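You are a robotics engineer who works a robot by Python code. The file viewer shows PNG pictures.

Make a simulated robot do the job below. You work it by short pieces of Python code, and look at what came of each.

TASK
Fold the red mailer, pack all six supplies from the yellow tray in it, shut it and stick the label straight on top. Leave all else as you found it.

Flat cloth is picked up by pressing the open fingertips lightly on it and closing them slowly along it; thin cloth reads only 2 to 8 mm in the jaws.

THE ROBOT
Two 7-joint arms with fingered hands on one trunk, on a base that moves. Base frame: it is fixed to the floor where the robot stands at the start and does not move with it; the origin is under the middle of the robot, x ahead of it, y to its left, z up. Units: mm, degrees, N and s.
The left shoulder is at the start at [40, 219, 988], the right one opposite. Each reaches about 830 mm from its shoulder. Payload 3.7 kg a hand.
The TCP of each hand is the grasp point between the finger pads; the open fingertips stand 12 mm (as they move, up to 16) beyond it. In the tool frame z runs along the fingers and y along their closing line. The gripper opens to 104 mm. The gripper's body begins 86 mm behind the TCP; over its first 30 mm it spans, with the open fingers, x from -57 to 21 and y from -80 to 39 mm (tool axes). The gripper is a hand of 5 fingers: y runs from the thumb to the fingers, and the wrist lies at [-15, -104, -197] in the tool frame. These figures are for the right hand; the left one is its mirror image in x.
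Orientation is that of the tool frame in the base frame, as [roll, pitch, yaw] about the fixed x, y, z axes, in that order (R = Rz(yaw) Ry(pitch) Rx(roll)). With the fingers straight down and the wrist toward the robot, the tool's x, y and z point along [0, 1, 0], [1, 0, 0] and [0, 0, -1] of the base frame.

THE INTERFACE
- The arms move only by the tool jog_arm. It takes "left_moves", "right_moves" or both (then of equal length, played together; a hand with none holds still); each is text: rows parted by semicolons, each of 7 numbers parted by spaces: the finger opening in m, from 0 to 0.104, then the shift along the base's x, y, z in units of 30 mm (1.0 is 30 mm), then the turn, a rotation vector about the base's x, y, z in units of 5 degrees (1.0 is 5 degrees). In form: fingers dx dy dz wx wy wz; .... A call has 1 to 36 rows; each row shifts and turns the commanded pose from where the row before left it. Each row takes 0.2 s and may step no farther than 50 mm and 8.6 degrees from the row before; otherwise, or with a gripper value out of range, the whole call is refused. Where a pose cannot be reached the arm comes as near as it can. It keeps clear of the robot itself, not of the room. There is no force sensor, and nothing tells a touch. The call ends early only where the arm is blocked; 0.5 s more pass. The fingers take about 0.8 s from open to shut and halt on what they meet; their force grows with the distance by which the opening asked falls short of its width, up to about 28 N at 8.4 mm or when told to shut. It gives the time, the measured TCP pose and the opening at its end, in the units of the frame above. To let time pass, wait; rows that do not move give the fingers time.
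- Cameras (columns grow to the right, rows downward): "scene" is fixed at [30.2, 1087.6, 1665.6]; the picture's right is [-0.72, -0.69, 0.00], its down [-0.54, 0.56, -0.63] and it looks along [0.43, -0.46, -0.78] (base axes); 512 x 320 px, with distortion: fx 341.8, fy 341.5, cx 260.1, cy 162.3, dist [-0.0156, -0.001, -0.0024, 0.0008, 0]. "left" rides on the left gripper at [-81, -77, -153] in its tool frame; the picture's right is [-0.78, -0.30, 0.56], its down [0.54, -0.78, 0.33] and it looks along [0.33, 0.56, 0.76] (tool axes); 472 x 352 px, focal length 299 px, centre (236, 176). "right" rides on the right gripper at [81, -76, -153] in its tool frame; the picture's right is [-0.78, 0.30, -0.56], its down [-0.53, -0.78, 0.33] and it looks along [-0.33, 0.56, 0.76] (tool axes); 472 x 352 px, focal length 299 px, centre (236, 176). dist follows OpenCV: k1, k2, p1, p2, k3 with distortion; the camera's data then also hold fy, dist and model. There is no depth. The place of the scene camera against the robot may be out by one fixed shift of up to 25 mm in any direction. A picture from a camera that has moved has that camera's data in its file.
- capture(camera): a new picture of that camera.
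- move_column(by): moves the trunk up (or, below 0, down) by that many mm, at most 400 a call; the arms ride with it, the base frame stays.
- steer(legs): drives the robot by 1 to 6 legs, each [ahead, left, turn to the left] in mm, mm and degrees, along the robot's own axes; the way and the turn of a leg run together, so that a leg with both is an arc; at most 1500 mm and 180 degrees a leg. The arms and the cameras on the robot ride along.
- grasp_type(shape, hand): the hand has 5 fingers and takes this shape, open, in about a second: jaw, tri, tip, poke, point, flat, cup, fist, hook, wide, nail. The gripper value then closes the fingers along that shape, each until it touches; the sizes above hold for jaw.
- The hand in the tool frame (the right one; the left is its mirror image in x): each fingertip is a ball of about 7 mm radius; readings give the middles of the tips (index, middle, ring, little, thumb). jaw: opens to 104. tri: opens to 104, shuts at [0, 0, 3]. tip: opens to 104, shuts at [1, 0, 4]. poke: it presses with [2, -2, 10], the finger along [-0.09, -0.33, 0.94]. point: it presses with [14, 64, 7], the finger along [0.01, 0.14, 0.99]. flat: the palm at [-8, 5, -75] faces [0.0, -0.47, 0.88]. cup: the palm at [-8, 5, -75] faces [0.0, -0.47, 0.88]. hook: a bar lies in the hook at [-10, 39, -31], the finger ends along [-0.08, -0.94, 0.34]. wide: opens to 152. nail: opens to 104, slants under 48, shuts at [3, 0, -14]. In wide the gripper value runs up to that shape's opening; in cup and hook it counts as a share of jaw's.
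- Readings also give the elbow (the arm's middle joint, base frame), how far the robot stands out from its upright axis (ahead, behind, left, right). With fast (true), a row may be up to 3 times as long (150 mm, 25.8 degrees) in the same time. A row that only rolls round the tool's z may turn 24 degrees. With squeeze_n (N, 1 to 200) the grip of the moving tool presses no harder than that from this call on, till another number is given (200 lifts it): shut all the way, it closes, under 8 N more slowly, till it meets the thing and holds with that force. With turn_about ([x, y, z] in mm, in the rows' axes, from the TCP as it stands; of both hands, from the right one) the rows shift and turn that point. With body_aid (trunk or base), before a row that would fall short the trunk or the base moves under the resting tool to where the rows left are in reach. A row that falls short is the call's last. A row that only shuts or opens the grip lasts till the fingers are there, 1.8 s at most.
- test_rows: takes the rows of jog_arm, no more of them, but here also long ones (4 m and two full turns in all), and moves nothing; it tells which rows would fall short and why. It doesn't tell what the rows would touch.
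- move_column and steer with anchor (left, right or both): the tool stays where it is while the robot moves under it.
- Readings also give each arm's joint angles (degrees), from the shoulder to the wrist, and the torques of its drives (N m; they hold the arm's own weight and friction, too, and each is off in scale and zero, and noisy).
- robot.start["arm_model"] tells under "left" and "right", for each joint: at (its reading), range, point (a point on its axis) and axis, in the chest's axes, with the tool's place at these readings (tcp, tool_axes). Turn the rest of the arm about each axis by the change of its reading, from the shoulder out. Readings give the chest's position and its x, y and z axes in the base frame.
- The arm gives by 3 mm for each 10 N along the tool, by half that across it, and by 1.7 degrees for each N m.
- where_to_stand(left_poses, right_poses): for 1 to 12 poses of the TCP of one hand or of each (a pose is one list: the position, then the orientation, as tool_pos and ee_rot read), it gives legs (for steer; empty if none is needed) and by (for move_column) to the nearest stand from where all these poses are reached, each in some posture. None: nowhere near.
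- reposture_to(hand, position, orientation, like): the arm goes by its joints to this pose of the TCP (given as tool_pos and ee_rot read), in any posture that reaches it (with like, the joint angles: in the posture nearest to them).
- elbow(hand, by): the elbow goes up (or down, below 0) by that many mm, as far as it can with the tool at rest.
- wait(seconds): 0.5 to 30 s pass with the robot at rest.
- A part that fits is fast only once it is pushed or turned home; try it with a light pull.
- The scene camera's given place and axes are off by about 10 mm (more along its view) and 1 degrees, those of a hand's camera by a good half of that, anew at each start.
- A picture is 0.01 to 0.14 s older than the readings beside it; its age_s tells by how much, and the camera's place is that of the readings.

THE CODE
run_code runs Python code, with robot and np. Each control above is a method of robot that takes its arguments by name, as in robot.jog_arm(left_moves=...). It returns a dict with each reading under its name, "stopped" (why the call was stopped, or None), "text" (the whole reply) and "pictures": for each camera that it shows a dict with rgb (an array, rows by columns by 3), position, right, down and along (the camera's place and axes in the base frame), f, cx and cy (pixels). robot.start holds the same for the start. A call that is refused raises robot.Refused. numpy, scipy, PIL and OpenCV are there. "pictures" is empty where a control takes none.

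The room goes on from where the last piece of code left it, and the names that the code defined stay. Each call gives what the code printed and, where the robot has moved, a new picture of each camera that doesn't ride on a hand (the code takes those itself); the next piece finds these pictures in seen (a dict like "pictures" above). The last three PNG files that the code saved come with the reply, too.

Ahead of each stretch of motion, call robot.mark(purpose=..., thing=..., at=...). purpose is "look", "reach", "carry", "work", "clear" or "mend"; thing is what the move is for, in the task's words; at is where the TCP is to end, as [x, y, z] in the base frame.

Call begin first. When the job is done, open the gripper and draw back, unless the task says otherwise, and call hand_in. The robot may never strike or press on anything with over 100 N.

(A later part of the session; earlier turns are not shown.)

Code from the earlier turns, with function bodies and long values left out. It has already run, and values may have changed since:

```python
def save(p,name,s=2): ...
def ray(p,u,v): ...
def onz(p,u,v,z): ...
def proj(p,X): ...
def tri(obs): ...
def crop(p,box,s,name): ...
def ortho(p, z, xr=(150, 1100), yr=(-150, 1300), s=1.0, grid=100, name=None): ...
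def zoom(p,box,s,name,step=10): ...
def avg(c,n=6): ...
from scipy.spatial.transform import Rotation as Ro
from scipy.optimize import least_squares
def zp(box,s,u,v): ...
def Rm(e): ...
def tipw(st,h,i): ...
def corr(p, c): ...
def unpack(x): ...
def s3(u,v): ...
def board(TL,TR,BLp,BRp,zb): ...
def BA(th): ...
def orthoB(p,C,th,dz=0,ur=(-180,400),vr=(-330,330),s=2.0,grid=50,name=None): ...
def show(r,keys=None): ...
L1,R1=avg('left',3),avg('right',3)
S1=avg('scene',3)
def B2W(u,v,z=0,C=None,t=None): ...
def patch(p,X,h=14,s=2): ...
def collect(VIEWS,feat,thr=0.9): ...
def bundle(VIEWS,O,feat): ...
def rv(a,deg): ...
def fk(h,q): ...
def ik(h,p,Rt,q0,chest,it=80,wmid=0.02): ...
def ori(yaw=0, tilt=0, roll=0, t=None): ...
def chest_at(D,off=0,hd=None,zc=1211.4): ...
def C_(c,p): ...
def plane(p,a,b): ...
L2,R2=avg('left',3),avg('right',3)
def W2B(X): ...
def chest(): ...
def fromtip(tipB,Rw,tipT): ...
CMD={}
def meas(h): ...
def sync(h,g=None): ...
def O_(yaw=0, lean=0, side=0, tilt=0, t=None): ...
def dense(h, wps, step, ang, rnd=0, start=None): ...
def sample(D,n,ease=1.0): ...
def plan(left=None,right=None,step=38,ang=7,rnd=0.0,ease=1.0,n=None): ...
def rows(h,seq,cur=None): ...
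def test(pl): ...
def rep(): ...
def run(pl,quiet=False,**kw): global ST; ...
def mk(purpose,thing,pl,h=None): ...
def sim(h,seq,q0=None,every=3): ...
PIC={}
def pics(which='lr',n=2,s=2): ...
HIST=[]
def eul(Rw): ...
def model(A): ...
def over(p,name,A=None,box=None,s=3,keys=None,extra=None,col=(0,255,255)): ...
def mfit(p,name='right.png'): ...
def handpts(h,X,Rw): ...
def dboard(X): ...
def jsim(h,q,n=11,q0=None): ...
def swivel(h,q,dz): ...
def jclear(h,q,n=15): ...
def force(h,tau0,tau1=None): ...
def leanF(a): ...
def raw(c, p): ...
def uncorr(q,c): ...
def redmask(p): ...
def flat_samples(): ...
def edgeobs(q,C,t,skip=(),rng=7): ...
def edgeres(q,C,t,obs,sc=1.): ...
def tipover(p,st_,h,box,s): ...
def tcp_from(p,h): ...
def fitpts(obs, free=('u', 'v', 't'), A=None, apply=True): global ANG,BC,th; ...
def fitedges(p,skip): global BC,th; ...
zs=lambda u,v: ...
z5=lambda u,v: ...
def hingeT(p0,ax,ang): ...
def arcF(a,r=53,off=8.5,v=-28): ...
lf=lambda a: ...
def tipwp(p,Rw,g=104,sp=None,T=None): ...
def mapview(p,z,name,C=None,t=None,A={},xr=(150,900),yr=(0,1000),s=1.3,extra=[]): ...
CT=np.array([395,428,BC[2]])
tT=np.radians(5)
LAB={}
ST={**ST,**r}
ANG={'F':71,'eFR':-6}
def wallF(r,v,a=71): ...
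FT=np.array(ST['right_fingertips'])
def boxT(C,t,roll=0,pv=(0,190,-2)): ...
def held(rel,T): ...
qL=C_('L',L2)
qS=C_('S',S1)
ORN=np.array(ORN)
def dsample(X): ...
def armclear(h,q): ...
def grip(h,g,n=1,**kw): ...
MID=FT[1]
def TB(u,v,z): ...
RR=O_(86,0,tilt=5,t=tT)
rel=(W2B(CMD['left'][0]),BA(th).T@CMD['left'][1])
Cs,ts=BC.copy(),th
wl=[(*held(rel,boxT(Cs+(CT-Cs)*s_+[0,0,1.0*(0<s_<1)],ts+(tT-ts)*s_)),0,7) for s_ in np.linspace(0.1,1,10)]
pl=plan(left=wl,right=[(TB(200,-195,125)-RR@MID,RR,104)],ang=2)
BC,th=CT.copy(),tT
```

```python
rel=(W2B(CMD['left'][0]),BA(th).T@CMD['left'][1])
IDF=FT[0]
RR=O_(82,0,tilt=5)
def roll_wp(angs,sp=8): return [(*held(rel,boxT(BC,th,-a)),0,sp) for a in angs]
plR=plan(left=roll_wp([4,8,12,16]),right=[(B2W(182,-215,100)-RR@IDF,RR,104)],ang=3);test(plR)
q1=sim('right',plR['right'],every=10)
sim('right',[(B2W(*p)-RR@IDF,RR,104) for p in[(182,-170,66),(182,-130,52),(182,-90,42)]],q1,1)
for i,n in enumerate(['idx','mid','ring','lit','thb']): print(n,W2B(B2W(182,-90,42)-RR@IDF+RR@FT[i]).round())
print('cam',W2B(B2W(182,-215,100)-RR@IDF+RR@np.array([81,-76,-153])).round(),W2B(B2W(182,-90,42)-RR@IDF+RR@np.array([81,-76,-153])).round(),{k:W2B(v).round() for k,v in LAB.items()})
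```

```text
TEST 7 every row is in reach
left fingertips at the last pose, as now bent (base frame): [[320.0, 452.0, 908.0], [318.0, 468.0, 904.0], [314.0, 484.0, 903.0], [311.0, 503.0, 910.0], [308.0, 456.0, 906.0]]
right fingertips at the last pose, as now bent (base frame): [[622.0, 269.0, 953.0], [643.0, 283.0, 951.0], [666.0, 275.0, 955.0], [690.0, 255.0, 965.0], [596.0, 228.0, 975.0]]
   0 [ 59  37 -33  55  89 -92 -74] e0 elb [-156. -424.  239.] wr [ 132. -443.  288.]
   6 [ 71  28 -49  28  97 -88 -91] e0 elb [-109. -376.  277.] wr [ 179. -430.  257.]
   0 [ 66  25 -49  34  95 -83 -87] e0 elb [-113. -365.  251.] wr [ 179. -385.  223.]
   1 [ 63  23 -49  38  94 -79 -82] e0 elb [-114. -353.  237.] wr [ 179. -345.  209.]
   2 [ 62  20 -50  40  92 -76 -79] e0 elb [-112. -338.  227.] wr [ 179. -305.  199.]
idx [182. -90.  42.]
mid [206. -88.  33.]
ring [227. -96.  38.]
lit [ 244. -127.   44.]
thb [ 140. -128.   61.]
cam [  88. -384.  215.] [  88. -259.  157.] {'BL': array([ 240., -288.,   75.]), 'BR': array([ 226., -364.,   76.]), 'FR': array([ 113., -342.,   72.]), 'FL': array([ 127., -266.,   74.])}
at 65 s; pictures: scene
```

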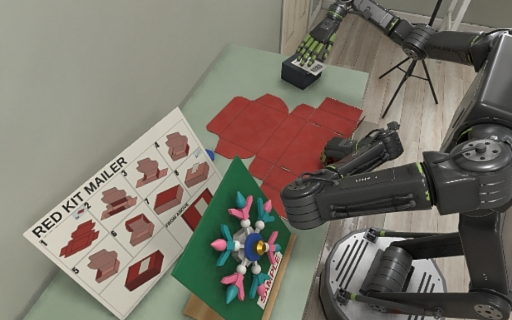

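```python
plR=plan(left=roll_wp([4,8,12,16],6),right=[(B2W(175,-222,108)-RR@IDF,RR,104)],ang=2)
mk('work','tilt red mailer to get under its lid',plR,'left');run(plR);pics('lrs');print(ST['left_fingertips'])
def over3(p,name,T,A=None,**kw):
    A=ANG if A is None else A;ex=[W2B(v@T[1].T+T[0]) for k,v in model(A).items()];over(p,name,keys=[],extra=ex,**kw)
T=boxT(BC,th,-16);ANG['F']=80
over3(PIC['r'],'right.png',T,s=2);over3(PIC['s'],'scene.png',T,box=(180,60,400,220),s=5)
```

```text
t 67.4
left jaw tcpB [-77.4  38.7  56.8] err [-0.3  1.   0.4] [-0.2  0.1 -0.1] w 0.0 idx [-72.8  30.7  55.2] thb [-84.2  38.5  54.4] q [  65   44 -104  143    6  -81  108] elb [-146.  408.  253.]
right flat tcpB [ 174.7 -312.8   76.2] err [ 1.1  1.7 -1.1] [-0.3  0.2 -0.2] w 0.3 idx [ 177.8 -219.9  105.4] thb [ 142.2 -254.1  128.5] q [ 66  26 -25  33  75 -96 -88] elb [-115. -366.  254.]
[[-6.5, 5.1, 4.5], [11.1, 4.4, 4.3], [27.0, 2.9, -1.1], [42.4, 2.4, -11.5], [-0.4, -7.0, 1.6]]
at 67 s; pictures: scene, left.png, right.png, scene.png
```

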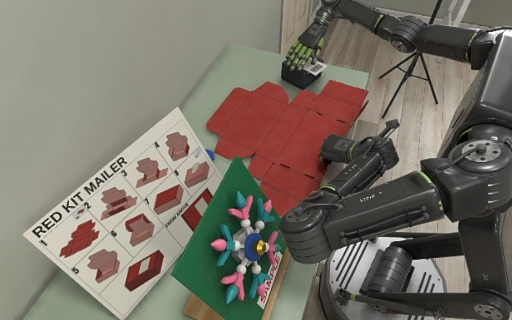

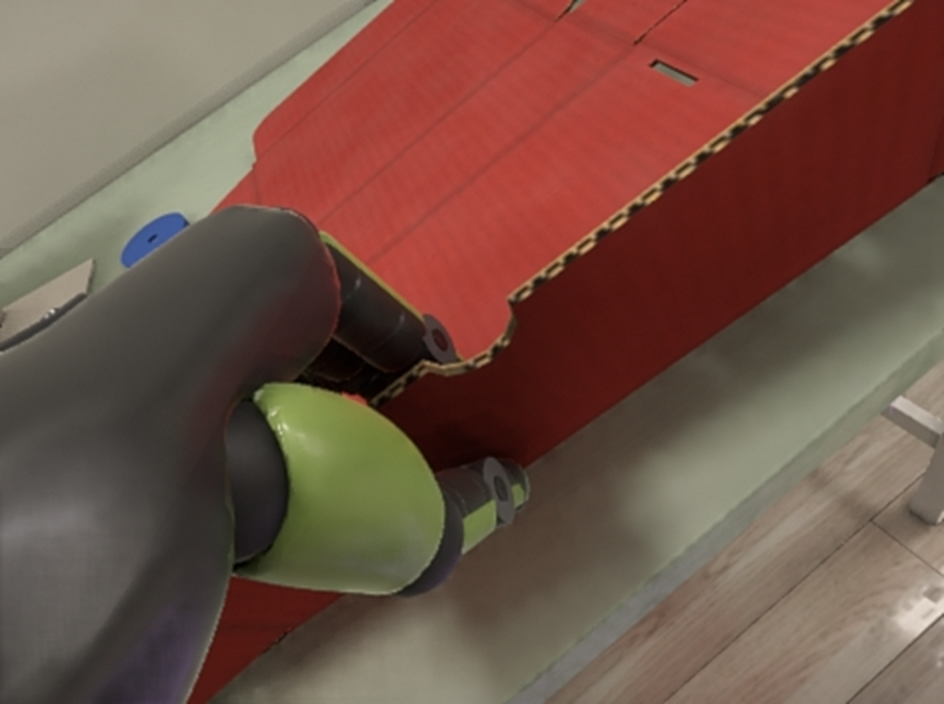

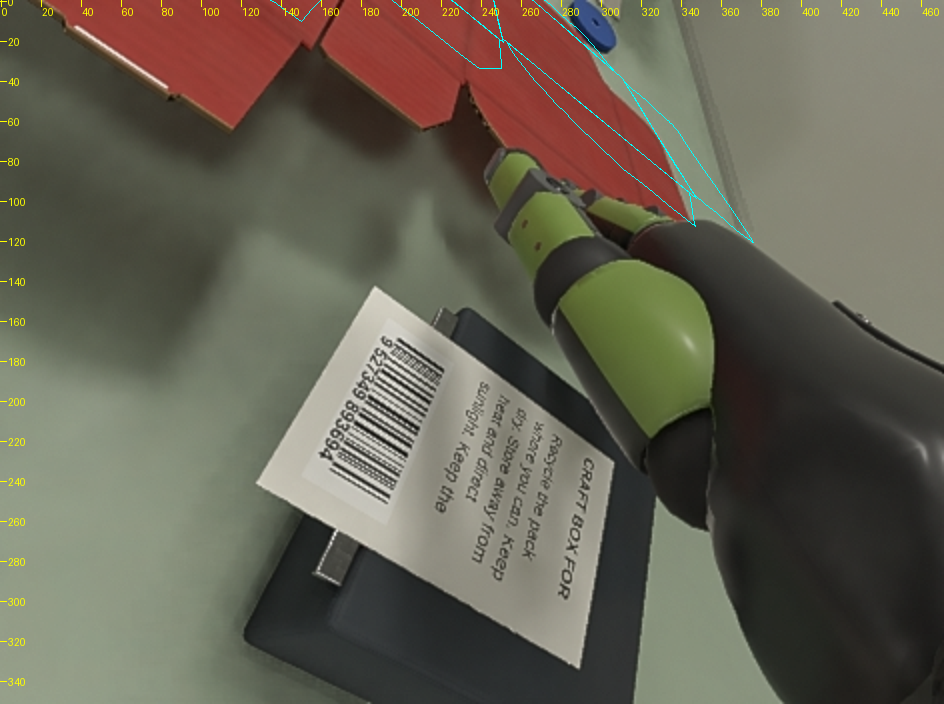

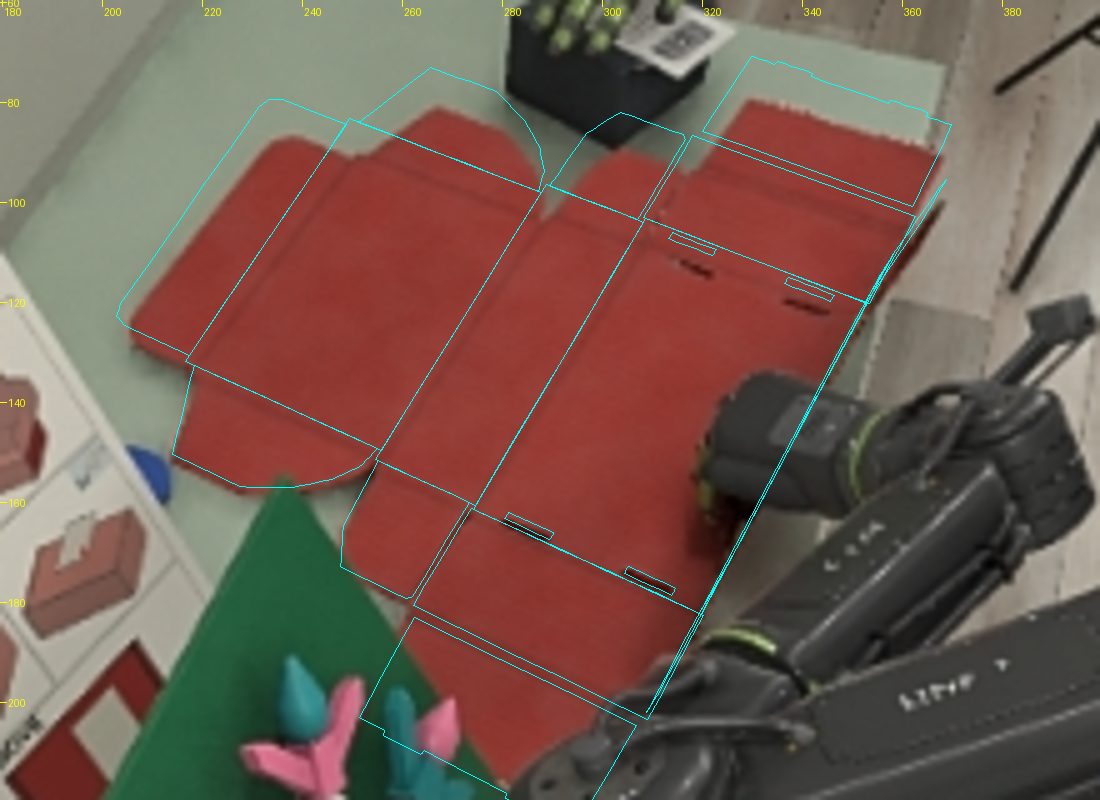

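```python
z2=lambda u,v:zp((0,0),2,u,v);qr,qs,ql=PIC['r'],PIC['s'],PIC['l']
for n,a,b in[('flap',(232,129),(750,99)),('ear',(423,130),(622,151)),('notch',(466,80),(543,218))]:
    X,e=tri([(qr,*z2(*a)),(qs,*z5(*b))]);print(n,W2B(X).round(),e)
def fit6(obs,A,free):
    def un(x):
        T=(B2W(*x[:3]),BA(th)@Ro.from_rotvec(np.radians(x[3:6])).as_matrix());return T,{**A,**dict(zip(free,x[6:]))}
    def res(x):
        T,A2=un(x);M=model(A2);r=[]
        for p,k,uv in obs:
            X=M[k[0]][k[1]] if isinstance(k[0],str) else np.array(k,float);r+=list(proj(p,T[0]+T[1]@X)-uv)
        return np.r_[r,x[6:]*0.02-np.array([A.get(k,0) for k in free])*0.02]
    s=least_squares(res,np.r_[0,0,30,-14,0,0,[A.get(k,0) for k in free]],loss='soft_l1');print(s.x.round(1),res(s.x).round(1));return un(s.x)
T,A2=fit6([(qr,('iR',10),z2(232,129)),(qs,('iR',10),z5(750,99)),(qr,('eBR',3),z2(423,130)),(qs,('eBR',3),z5(622,151)),(qr,('eBR',4),z2(451,119)),(qs,('dR',5),z5(437,106)),(qs,('dR',4),z5(505,131)),(qs,('dL',5),z5(174,456)),(qs,(40.5,-111.5,0),z5(697,268)),(qs,(-40.5,-111.5,0),z5(806,306)),(qs,(40.5,111.5,0),z5(528,528)),(ql,(40.5,-111.5,0),z2(674,73)),(qs,('lid',2),z5(192,374))],ANG,('B','lid','oR','dR','dL'))
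M=model(A2)
for k in('dR','eBR','lid'): print(k,W2B(M[k]@T[1].T+T[0]).round().tolist())
over3(qr,'right.png',T,A2,s=2)
```

```text
flap [  68. -253.   87.] [0.5, 0.5]
ear [ 127. -176.   69.] [0.3, 0.3]
notch [ 147. -100.   55.] [1.2, 1.2]
[-2.  10.3 48.2 -9.7  5.7 -0.8  2.6  0.2  0.1  2.3  3.7] [ 0.1 -0.   0.2  0.4 -0.  -0.6  0.3 -0.1  0.   0.6  0.3  0.3 -0.5 -0.3
 -0.4  0.1 -0.8 -0.1  0.6 -0.2  0.1 -0.1  0.2  0.1 -0.5  0.   0.1  0.
  0.   0.   0.1]
dR [[148.0, -98.0, 55.0], [152.0, -114.0, 58.0], [163.0, -129.0, 61.0], [183.0, -144.0, 63.0], [212.0, -159.0, 64.0], [265.0, -160.0, 62.0], [289.0, -100.0, 48.0]]
eBR [[78.0, -104.0, 60.0], [77.0, -173.0, 71.0], [80.0, -176.0, 72.0], [127.0, -177.0, 69.0], [140.0, -152.0, 64.0], [143.0, -105.0, 56.0]]
lid [[145.0, -98.0, 55.0], [296.0, -100.0, 48.0], [297.0, 111.0, 12.0], [147.0, 113.0, 19.0]]
at 67 s; pictures: right.png
```

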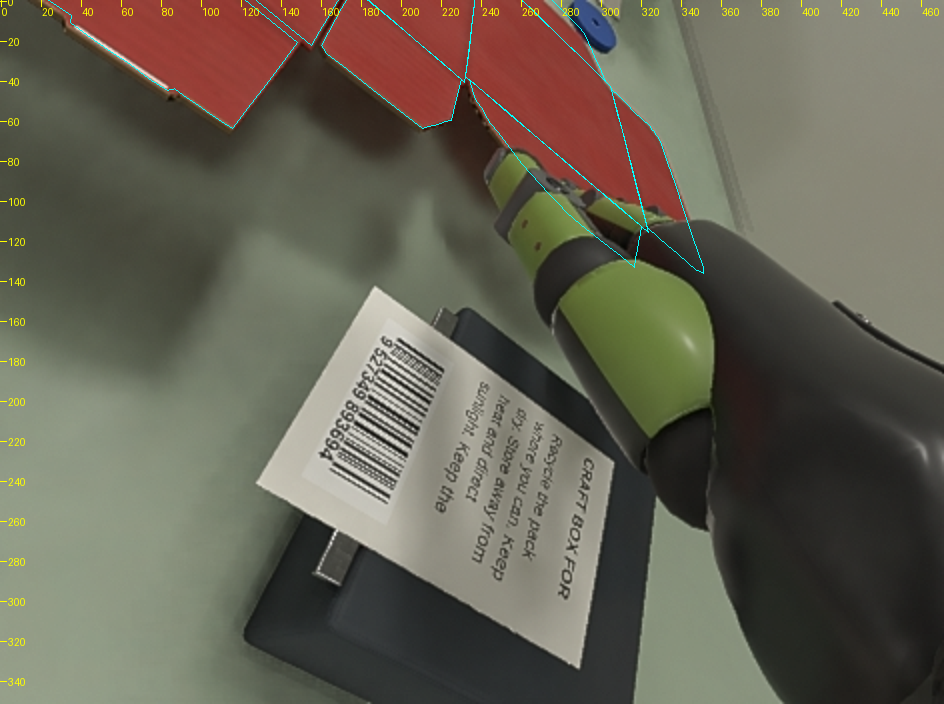

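```python
THF=FT[4]
def midwp(p,tilt,lean=12,yaw=82,sp=14):
    Rw=O_(yaw,lean,tilt=tilt);return (B2W(*p)-Rw@MID,Rw,104,sp)
wp=[midwp((226,-195,66),0,8),midwp((230,-168,44),0),midwp((232,-130,27),0),midwp((232,-100,22),4),midwp((232,-50,18),10)]
pl=plan(right=wp,rnd=0.4);test(pl);sim('right',pl['right'],every=2)
def handsph(X,Rw,F=FT):
    ch=[(F[0],(8,27,-63),8),(F[1],(-11,30,-60),8),(F[2],(-29,27,-62),8),(F[3],(-45,18,-66),8),(F[4],(30,10,-78),11),((30,10,-78),(5,-35,-105),17),((-40,10,-80),(-35,-35,-110),14),((-15,-45,-120),(-15,-104,-197),42)]
    return [(X+Rw@p,r_) for a,b,r_ in ch for p in np.linspace(np.array(a,float),np.array(b,float),6)]+[(X+Rw@np.array([81,-76,-153.]),20)]
def ddisp(X,Rw,sph=None):
    m=1e9
    for p,r_ in (sph or handsph(X,Rw)):
        for lo,hi in(((610,108,850),(722,230,927)),((578,128,924),(696,208,929))):
            m=min(m,np.linalg.norm(np.maximum(0,np.maximum(np.array(lo)-p,p-np.array(hi))))-r_)
    return round(m)
print([ddisp(p,Q) for p,Q,g in pl['right']]);p,Q,g=pl['right'][-1];print([W2B(p+Q@f).round() for f in FT],W2B(p+Q@np.array([81,-76,-153])).round())
```

```text
TEST 17 every row is in reach
right fingertips at the last pose, as now bent (base frame): [[611.0, 433.0, 874.0], [632.0, 446.0, 878.0], [654.0, 438.0, 886.0], [675.0, 416.0, 897.0], [583.0, 389.0, 885.0]]
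   0 [ 66  27 -32  33  81 -92 -88] e0 elb [-116. -376.  257.] wr [ 172. -431.  262.]
   2 [ 66  27 -41  36  86 -84 -89] e0 elb [-117. -376.  254.] wr [ 174. -408.  251.]
   4 [ 64  27 -44  39  88 -78 -88] e0 elb [-121. -375.  244.] wr [ 172. -387.  236.]
   6 [ 61  27 -45  43  87 -73 -87] e0 elb [-126. -372.  230.] wr [ 168. -367.  218.]
   8 [ 60  25 -46  44  86 -71 -86] e0 elb [-124. -362.  223.] wr [ 169. -343.  207.]
   10 [ 59  22 -45  43  86 -69 -86] e0 elb [-122. -349.  216.] wr [ 170. -324.  193.]
   12 [ 58  19 -43  41  87 -68 -88] e0 elb [-120. -335.  209.] wr [ 171. -309.  178.]
   14 [ 57  16 -41  38  87 -67 -91] e0 elb [-118. -319.  203.] wr [ 172. -293.  165.]
   16 [ 57  14 -39  36  87 -67 -93] e0 elb [-116. -306.  200.] wr [ 173. -280.  155.]
[27, 24, 19, 13, 10, 8, 5, 5, 7, 9, 6, 0, -4, -4, -1, 2, 3]
[array([207., -53.,  21.]), array([232., -50.,  18.]), array([251., -59.,  27.]), array([268., -90.,  33.]), array([162., -93.,  27.])] [  93. -232.   98.]
at 67 s; pictures: scene
```

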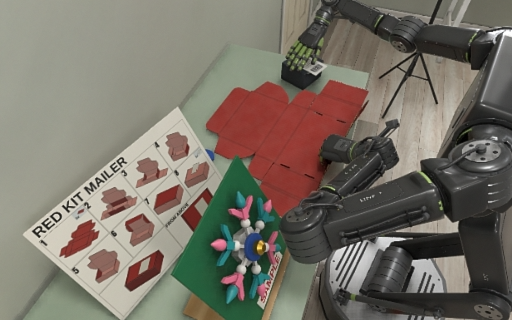

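```python
def handsph(X,Rw,F=FT):
    ch=[(F[0],(8,27,-63),8),(F[1],(-11,30,-60),8),(F[2],(-29,27,-62),8),(F[3],(-45,18,-66),8),(F[4],(30,10,-78),11),((30,10,-78),(5,-35,-105),17),((-40,10,-80),(-35,-35,-110),14),((-15,-28,-112),(-15,-62,-142),30),((-15,-75,-160),(-15,-104,-197),45)]
    return [(X+Rw@p,r_) for a,b,r_ in ch for p in np.linspace(np.array(a,float),np.array(b,float),6)]+[(X+Rw@np.array([81,-76,-153.]),20)]
wp=[midwp((226,-195,68),-1,8),midwp((230,-168,46),-2,10),midwp((232,-130,31),-2,10),midwp((232,-100,26),1,11),midwp((232,-52,23),6)]
pl=plan(right=wp,rnd=0.4);print([ddisp(p,Q) for p,Q,g in pl['right']]);p,Q,g=pl['right'][-1];print([W2B(p+Q@f).round() for f in FT],W2B(p+Q@np.array([81,-76,-153])).round())
def ok(pl):
    r=robot.test_rows(**{h+'_moves':rows(h,s[:36]) for h,s in pl.items()});assert 'every row' in r['text'],r['text'][:600]
ok(pl);assert min(ddisp(p,Q) for p,Q,g in pl['right'])>=7
mk('reach','red mailer lid',pl);run(pl);pics('lrs')
```

```text
[27, 25, 20, 15, 13, 13, 12, 15, 18, 20, 22, 23, 27, 29, 28, 26]
[array([207., -54.,  27.]), array([232., -52.,  23.]), array([251., -61.,  32.]), array([267., -92.,  41.]), array([162., -93.,  35.])] [  91. -226.  117.]
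t 71.0
left jaw tcpB [-75.6  38.5  56.2] err [ 1.5  0.8 -0.2] [ 0. -0.  0.] w 0.0 idx [-68.3  30.7  53.3] thb [-81.9  37.3  54. ] q [  65   44 -104  143    5  -81  108] elb [-146.  409.  252.]
right flat tcpB [ 212.3 -145.6   -4. ] err [0.  0.8 1.2] [ 0.1  0.2 -0. ] w 0.3 idx [206.1 -52.2  30.1] thb [169.  -88.3  41.6] q [ 54  12 -26  42  70 -72 -87] elb [-125. -294.  191.]
at 71 s; pictures: scene, left.png, right.png, scene.png
```

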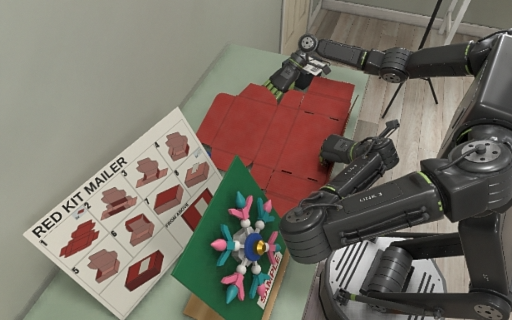

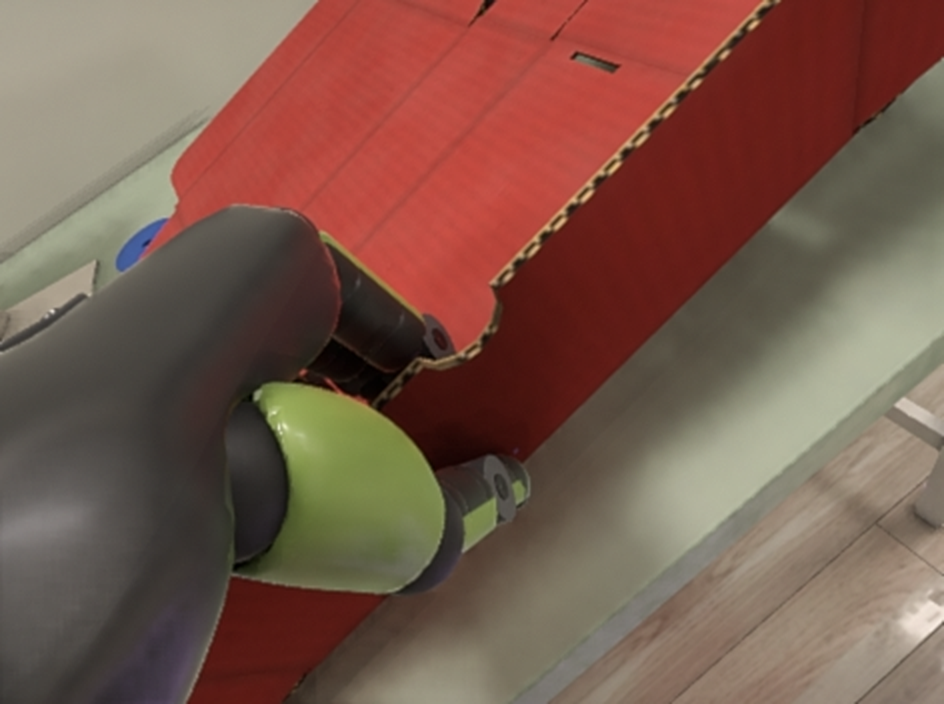

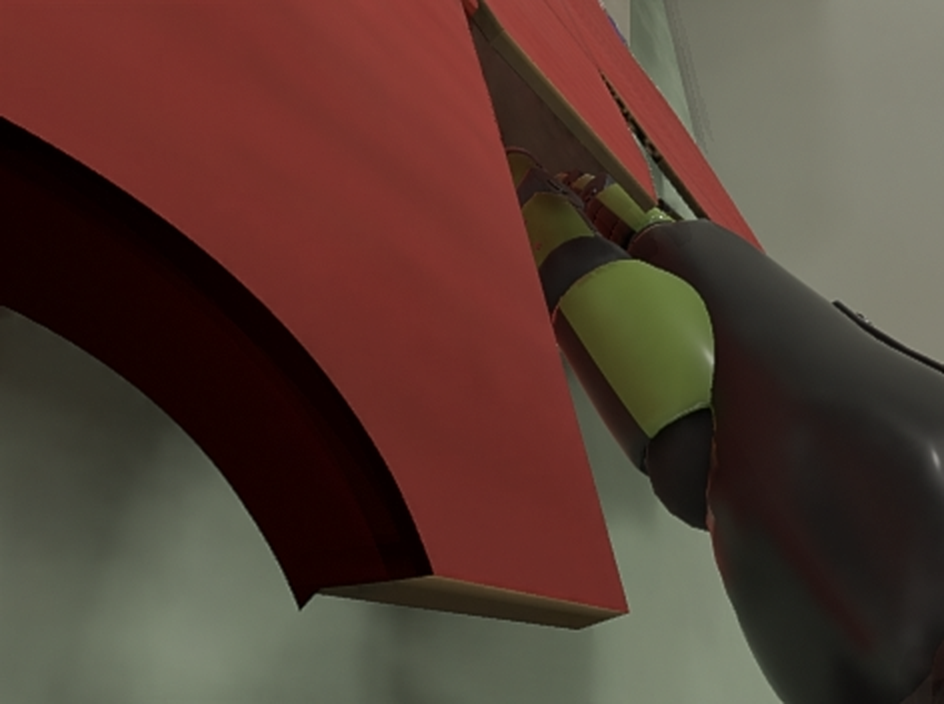

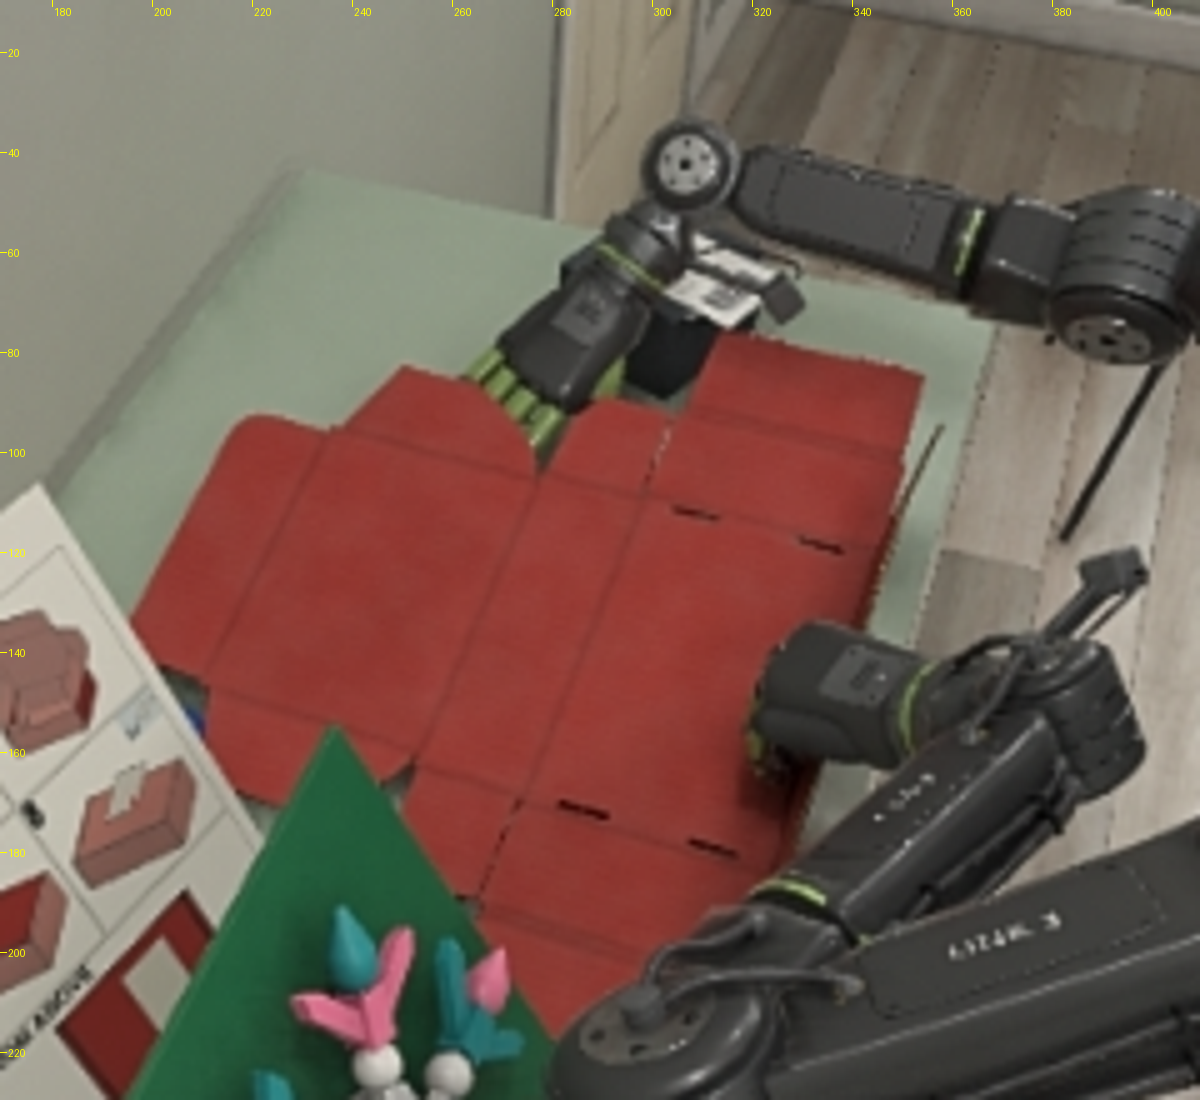

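```python
qr,qs,ql=PIC['r'],PIC['s'],PIC['l']
T,A2=fit6([(qs,('iR',10),zs(720,330)),(qs,('iR',1),zs(924,376)),(qs,('eBR',3),zs(600,400)),(qs,('dR',5),zs(405,365)),(qs,(40.5,-111.5,0),zs(696,514)),(qs,(-40.5,-111.5,0),zs(822,546)),(qs,(40.5,111.5,0),zs(583,810)),(qs,(-40.5,111.5,0),zs(713,849)),(ql,(40.5,-111.5,0),z2(596,62)),(qs,('lid',2),zs(210,683)),(qs,('lid',3),zs(414,758)),(qs,('lid',0),zs(538,475)),(ql,('lid',0),z2(482,15))],ANG,('B','lid','oR','dR','dL'))
M=model(A2)
for k in('base','dR','dL','eBR','lid','tuck','iR','iL'): print(k,W2B(M[k]@T[1].T+T[0]).round().astype(int).tolist())
print(ST['right_fingertips'],[W2B(tipw(ST,'right',i)).round() for i in range(5)],'cam',W2B(qr['position']).round())
print('disc',W2B([634,701,853]),'card',W2B([465,735,853]),W2B([650,768,853]),'sample',W2B([261,713,853]))
over3(qs,'scene.png',T,A2,box=(180,40,400,220),s=5)
```

```text
[  6.9  18.5  41.5 -14.9   0.    8.7   3.   -3.5  -2.5  -0.6   0. ] [ 0.4 -0.   0.4  0.1  0.7 -2.2  0.2 -0.1 -0.  -0.2 -0.9 -0.3 -0.4 -0.
 -0.6  0.1  1.3 -0.3 -1.4  0.4  0.9 -1.5 -0.   0.1 -5.6  3.1  0.1 -0.1
 -0.1 -0.   0. ]
base [[-51, -105, 73], [-86, 119, 13], [65, 142, 10], [100, -82, 70]]
dR [[172, -60, 70], [178, -75, 73], [192, -87, 77], [214, -100, 80], [246, -109, 83], [298, -101, 81], [311, -39, 65]]
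dL [[140, 144, 15], [141, 160, 11], [150, 176, 6], [167, 194, 2], [195, 213, -3], [247, 221, -4], [279, 165, 11]]
eBR [[104, -78, 69], [114, -145, 87], [118, -147, 88], [164, -140, 90], [173, -114, 84], [168, -67, 71]]
lid [[170, -60, 70], [318, -38, 65], [286, 166, 11], [137, 144, 15]]
tuck [[318, -33, 64], [370, -25, 62], [378, -20, 61], [380, -11, 59], [353, 159, 13], [349, 167, 11], [339, 169, 10], [287, 161, 12]]
iR [[-36, -180, 90], [-23, -246, 104], [-7, -244, 104], [-5, -246, 105], [20, -243, 104], [20, -240, 104], [73, -232, 102], [75, -234, 103], [100, -231, 103], [100, -228, 102], [117, -225, 102], [109, -158, 87]]
iL [[-95, 194, -7], [-103, 260, -25], [-86, 263, -25], [-86, 266, -26], [-61, 270, -26], [-60, 267, -26], [-6, 275, -27], [-6, 278, -27], [19, 282, -28], [20, 279, -27], [37, 282, -28], [50, 216, -10]]
[[12.2, 95.8, -24.5], [-10.0, 106.8, -20.0], [-32.5, 98.5, -23.9], [-55.7, 76.8, -36.1], [40.8, 57.5, -47.6]] [array([206., -52.,  30.]), array([230., -44.,  32.]), array([250., -56.,  39.]), array([267., -82.,  53.]), array([169., -88.,  42.])] cam [  89. -230.  118.]
disc [287.4442851  205.31700044  -0.55243067] card [129.73356113 274.91820405  -0.55243067] [317.49921163 267.2984605   -0.55243067] sample [-74.21698978 297.37199622  -0.55243067]
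at 71 s; pictures: scene.png
```

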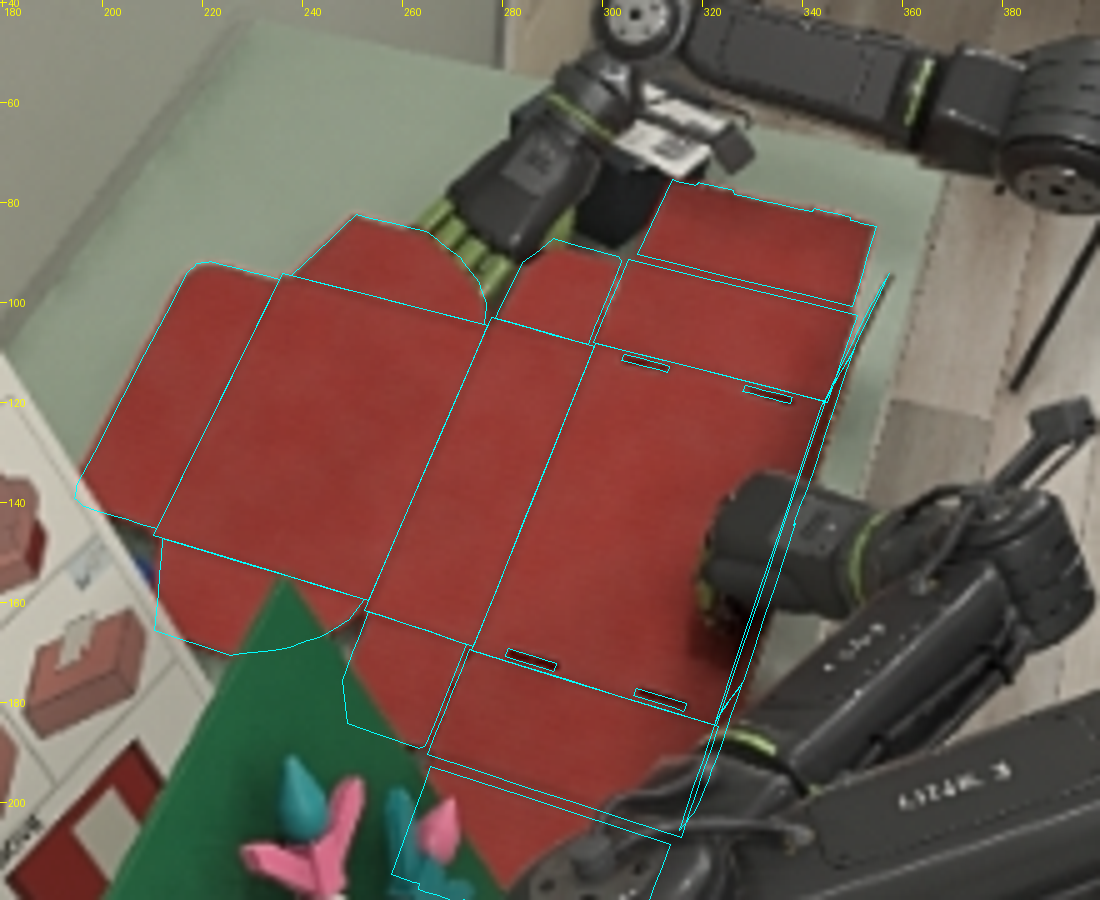

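```python
pL,RLc,_=CMD['left'];A=BA(th);Q=A@rv([0,0,1],-3)@rv([1,0,0],-3)@rv([0,1,0],7)@A.T
pl=plan(left=[(pL+A@np.array([3,0,0]),Q@RLc,0)],right=[midwp((226,-106,27),1,11,sp=9)]);test(pl);ok(pl)
print([ddisp(p,Q_) for p,Q_,g in pl['right']])
mk('mend','red mailer lid',pl,'right');run(pl);pics('lrs')
```

```text
TEST 8 every row is in reach
left fingertips at the last pose, as now bent (base frame): [[324.0, 452.0, 907.0], [320.0, 468.0, 903.0], [314.0, 484.0, 902.0], [316.0, 503.0, 907.0], [310.0, 457.0, 908.0]]
right fingertips at the last pose, as now bent (base frame): [[616.0, 380.0, 887.0], [638.0, 392.0, 887.0], [659.0, 385.0, 895.0], [681.0, 364.0, 910.0], [588.0, 338.0, 902.0]]
[27, 30, 29, 27, 25, 22, 21, 20]
t 73.5
left jaw tcpB [-73.6  37.8  57.6] err [0.5 0.1 1.2] [ 0.1  0.2 -0.2] w 0.0 idx [-68.9  30.7  55.2] thb [-79.9  38.   55.4] q [  70   48 -102  141   18  -69  106] elb [-153.  424.  272.]
right flat tcpB [ 204.1 -199.2    5.4] err [ 0.2  2.8 -2.1] [0.1 0.2 0. ] w 0.3 idx [ 200.3 -103.1   31.5] thb [ 163.  -137.5   47.2] q [ 54  17 -27  46  68 -77 -84] elb [-126. -320.  192.]
at 74 s; pictures: scene, left.png, right.png, scene.png
```

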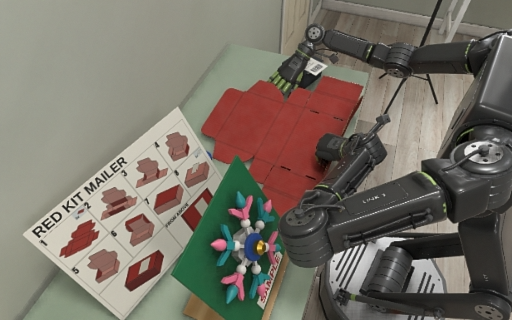

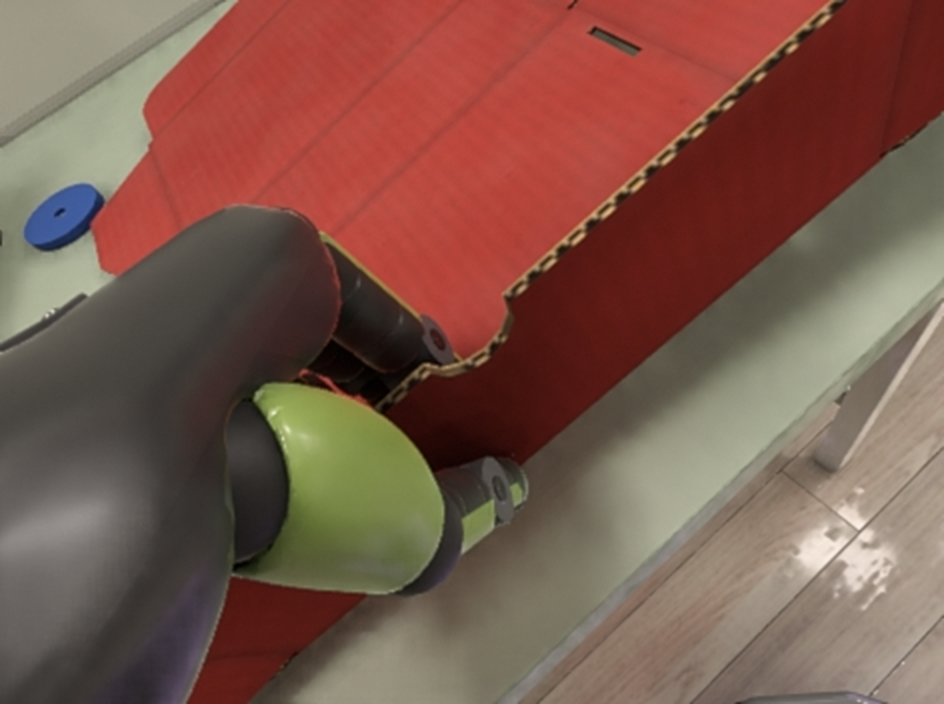

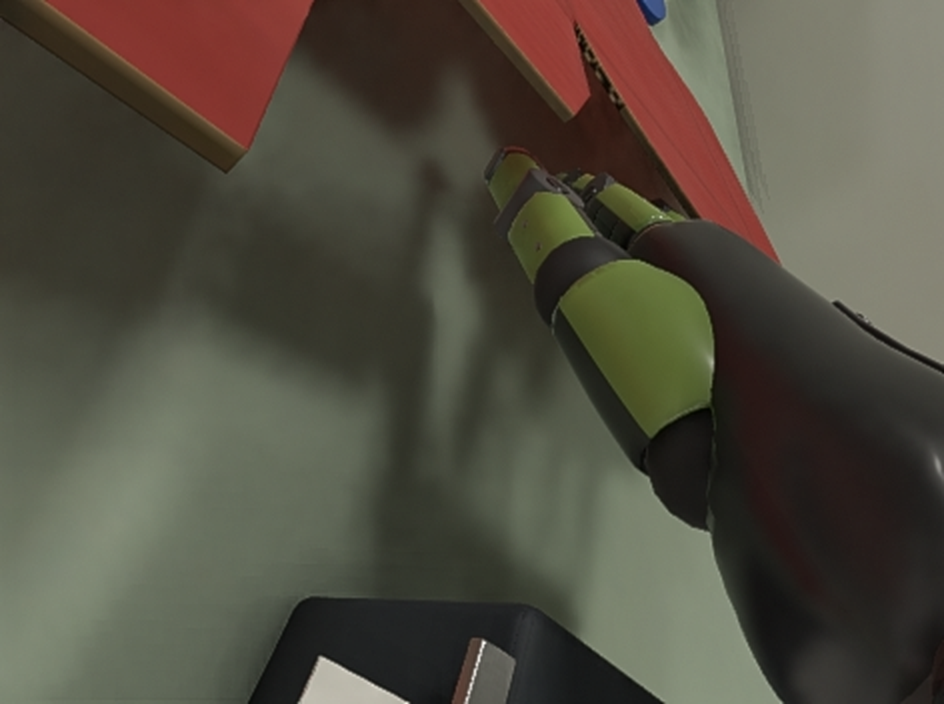

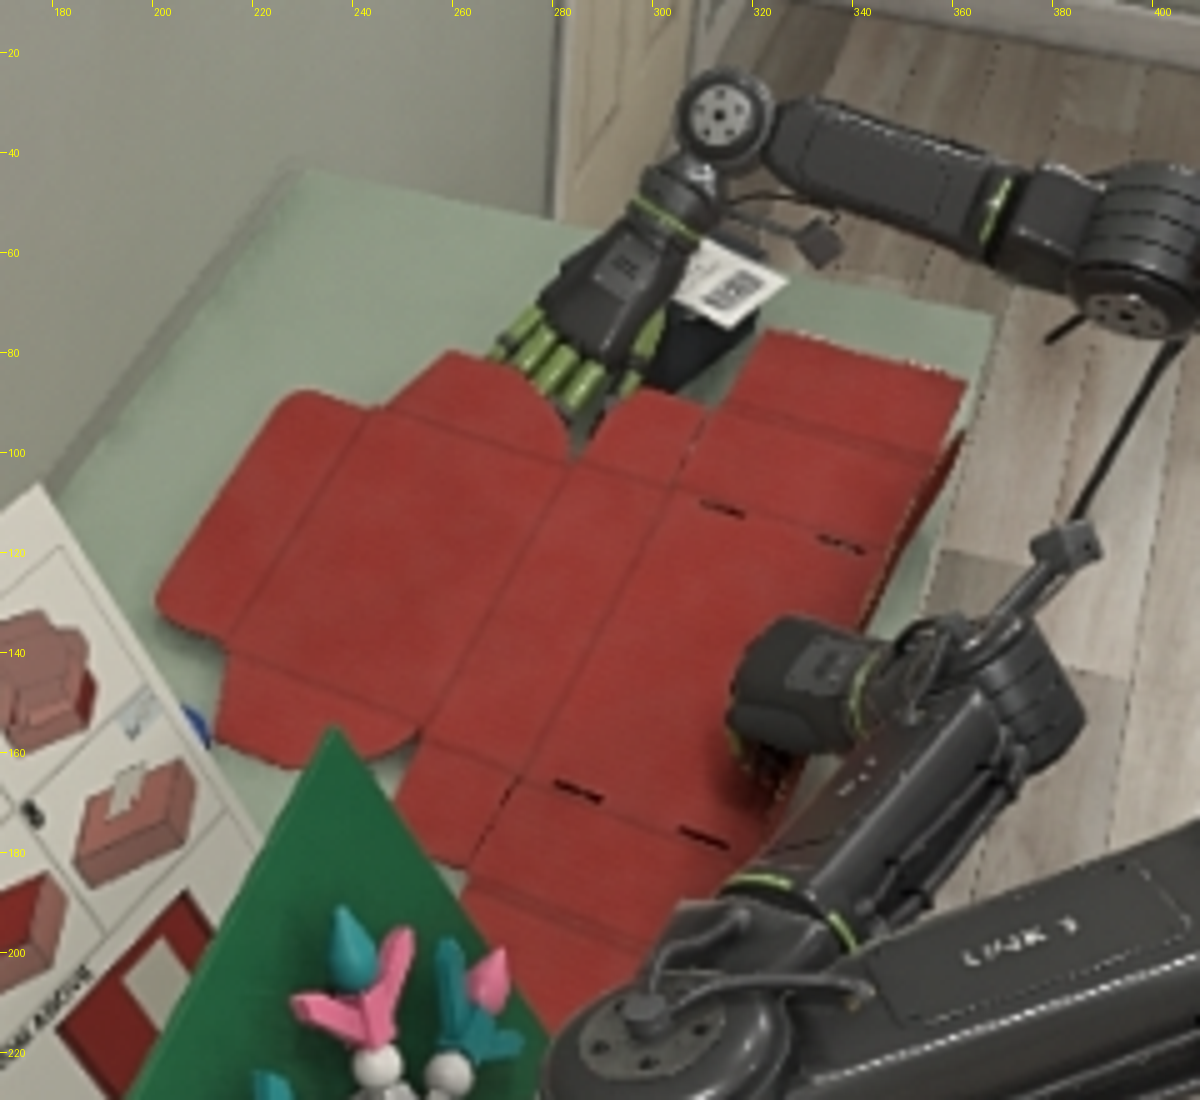

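```python
qr,qs,ql=PIC['r'],PIC['s'],PIC['l']
T,A2=fit6([(qs,('iR',10),zs(765,328)),(qr,('iR',10),z2(246,150)),(qr,('eBR',3),z2(573,115)),(qr,('eBR',4),z2(591,95)),(qs,('iR',1),zs(967,382)),(qs,('eBR',3),zs(640,388)),(qs,('dR',5),zs(449,349)),(qs,(40.5,-111.5,0),zs(723,509)),(qs,(-40.5,-111.5,0),zs(842,544)),(qs,(40.5,111.5,0),zs(578,791)),(qs,(-40.5,111.5,0),zs(704,838)),(ql,(40.5,-111.5,0),z2(615,40)),(qs,('lid',2),zs(224,645)),(qs,('dL',5),zs(214,743)),(ql,('dL',5),z2(92,226))],ANG,('B','lid','oR','dR','dL'))
M=model(A2)
for k in('base','dR','dL','eBR','lid','iR'): print(k,W2B(M[k]@T[1].T+T[0]).round().astype(int).tolist())
print([W2B(tipw(ST,'right',i)).round() for i in range(5)],'cam',W2B(qr['position']).round())
print('disc now',onz(ql,*z2(61,212),858).round(),'before',onz(C_('L',L2),*z2(768,63),858).round(),onz(C_('L',L1),*z2(411,380),858).round(),onz(HIST[-10][1],*z2(152,239),858).round())
```

```text
[  1.   15.3  52.  -12.2   3.7   3.3   0.8   2.1  -0.5   6.9  -3. ] [ 0.6  0.9 -0.  -0.1  0.9  0.2 -0.1  0.5  0.7  0.1  0.7  0.5  0.3 -0.1
  0.2  0.   0.3 -0.1  0.4 -0.6  0.4 -1.  -0.3  0.6 -0.5  0.2  0.1 -0.6
 -0.2  0.6  0.   0.  -0.   0.1 -0.1]
base [[-68, -103, 82], [-83, 126, 33], [70, 133, 22], [85, -95, 71]]
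dR [[158, -81, 65], [163, -96, 70], [175, -109, 75], [196, -123, 79], [227, -135, 83], [280, -132, 82], [299, -72, 62]]
dL [[145, 128, 20], [148, 143, 16], [158, 158, 12], [176, 175, 7], [205, 191, 2], [258, 194, 1], [285, 136, 17]]
eBR [[89, -92, 70], [94, -160, 85], [97, -163, 85], [143, -160, 83], [154, -135, 77], [154, -88, 67]]
lid [[156, -81, 65], [306, -72, 62], [292, 137, 17], [142, 127, 20]]
iR [[-60, -179, 97], [-53, -247, 111], [-36, -246, 110], [-35, -249, 111], [-10, -247, 109], [-9, -244, 108], [45, -242, 104], [46, -245, 105], [71, -243, 103], [72, -240, 102], [89, -239, 101], [87, -171, 87]]
[array([ 200., -103.,   32.]), array([224., -95.,  32.]), array([ 244., -108.,   39.]), array([ 262., -132.,   55.]), array([ 163., -137.,   47.])] cam [  83. -272.  138.]
disc now [636. 710. 858.] before [629. 697. 858.] [634. 701. 858.] [1082.  898.  858.]
at 74 s; pictures: none, as the robot has not moved
```

```python
FT=np.array(ST['right_fingertips']);FT=np.array([[12.2,95.8,-24.5],[-10.0,106.8,-20.0],[-32.5,98.5,-23.9],[-55.7,76.8,-36.1],[40.8,57.5,-47.6]]);print(ST['right_fingertips']);MID=FT[1];THF=FT[4]
pl=plan(right=[midwp((230,-88,22),2,10,sp=10),midwp((237,-38,19),6,8,sp=10)],rnd=0.4);ok(pl)
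print([ddisp(p,Q_,handsph(p,Q_,FT)) for p,Q_,g in pl['right']]);p,Q,g=pl['right'][-1];print([W2B(p+Q@f).round() for f in FT],W2B(p+Q@np.array([81,-76,-153])).round())
mk('reach','red mailer lid',pl,'right');run(pl);pics('lrs')
```

```text
[[12.2, 95.8, -24.5], [-10.0, 106.8, -20.0], [-32.6, 96.7, -23.8], [-55.7, 76.8, -36.1], [40.8, 57.5, -47.6]]
[18, 16, 16, 19, 22, 23, 22, 21, 21]
[array([213., -46.,  19.]), array([237., -38.,  19.]), array([257., -50.,  25.]), array([276., -76.,  37.]), array([177., -82.,  33.])] [ 105. -219.  115.]
t 76.3
left jaw tcpB [-74.7  37.2  56.7] err [-0.6 -0.5  0.3] [-0.2  0.1  0.1] w 0.0 idx [-69.9  30.1  54.3] thb [-81.7  37.2  53.6] q [  70   48 -102  141   18  -69  106] elb [-152.  426.  274.]
right flat tcpB [ 217.5 -139.5  -16.1] err [ 0.4  0.2 -0.9] [-0.3  0.5  0.1] w 0.3 idx [213.7 -45.9  17.7] thb [177.6 -82.   32.2] q [ 60   7 -26  27  70 -73 -91] elb [-102. -273.  219.]
at 76 s; pictures: scene, left.png, right.png, scene.png
```

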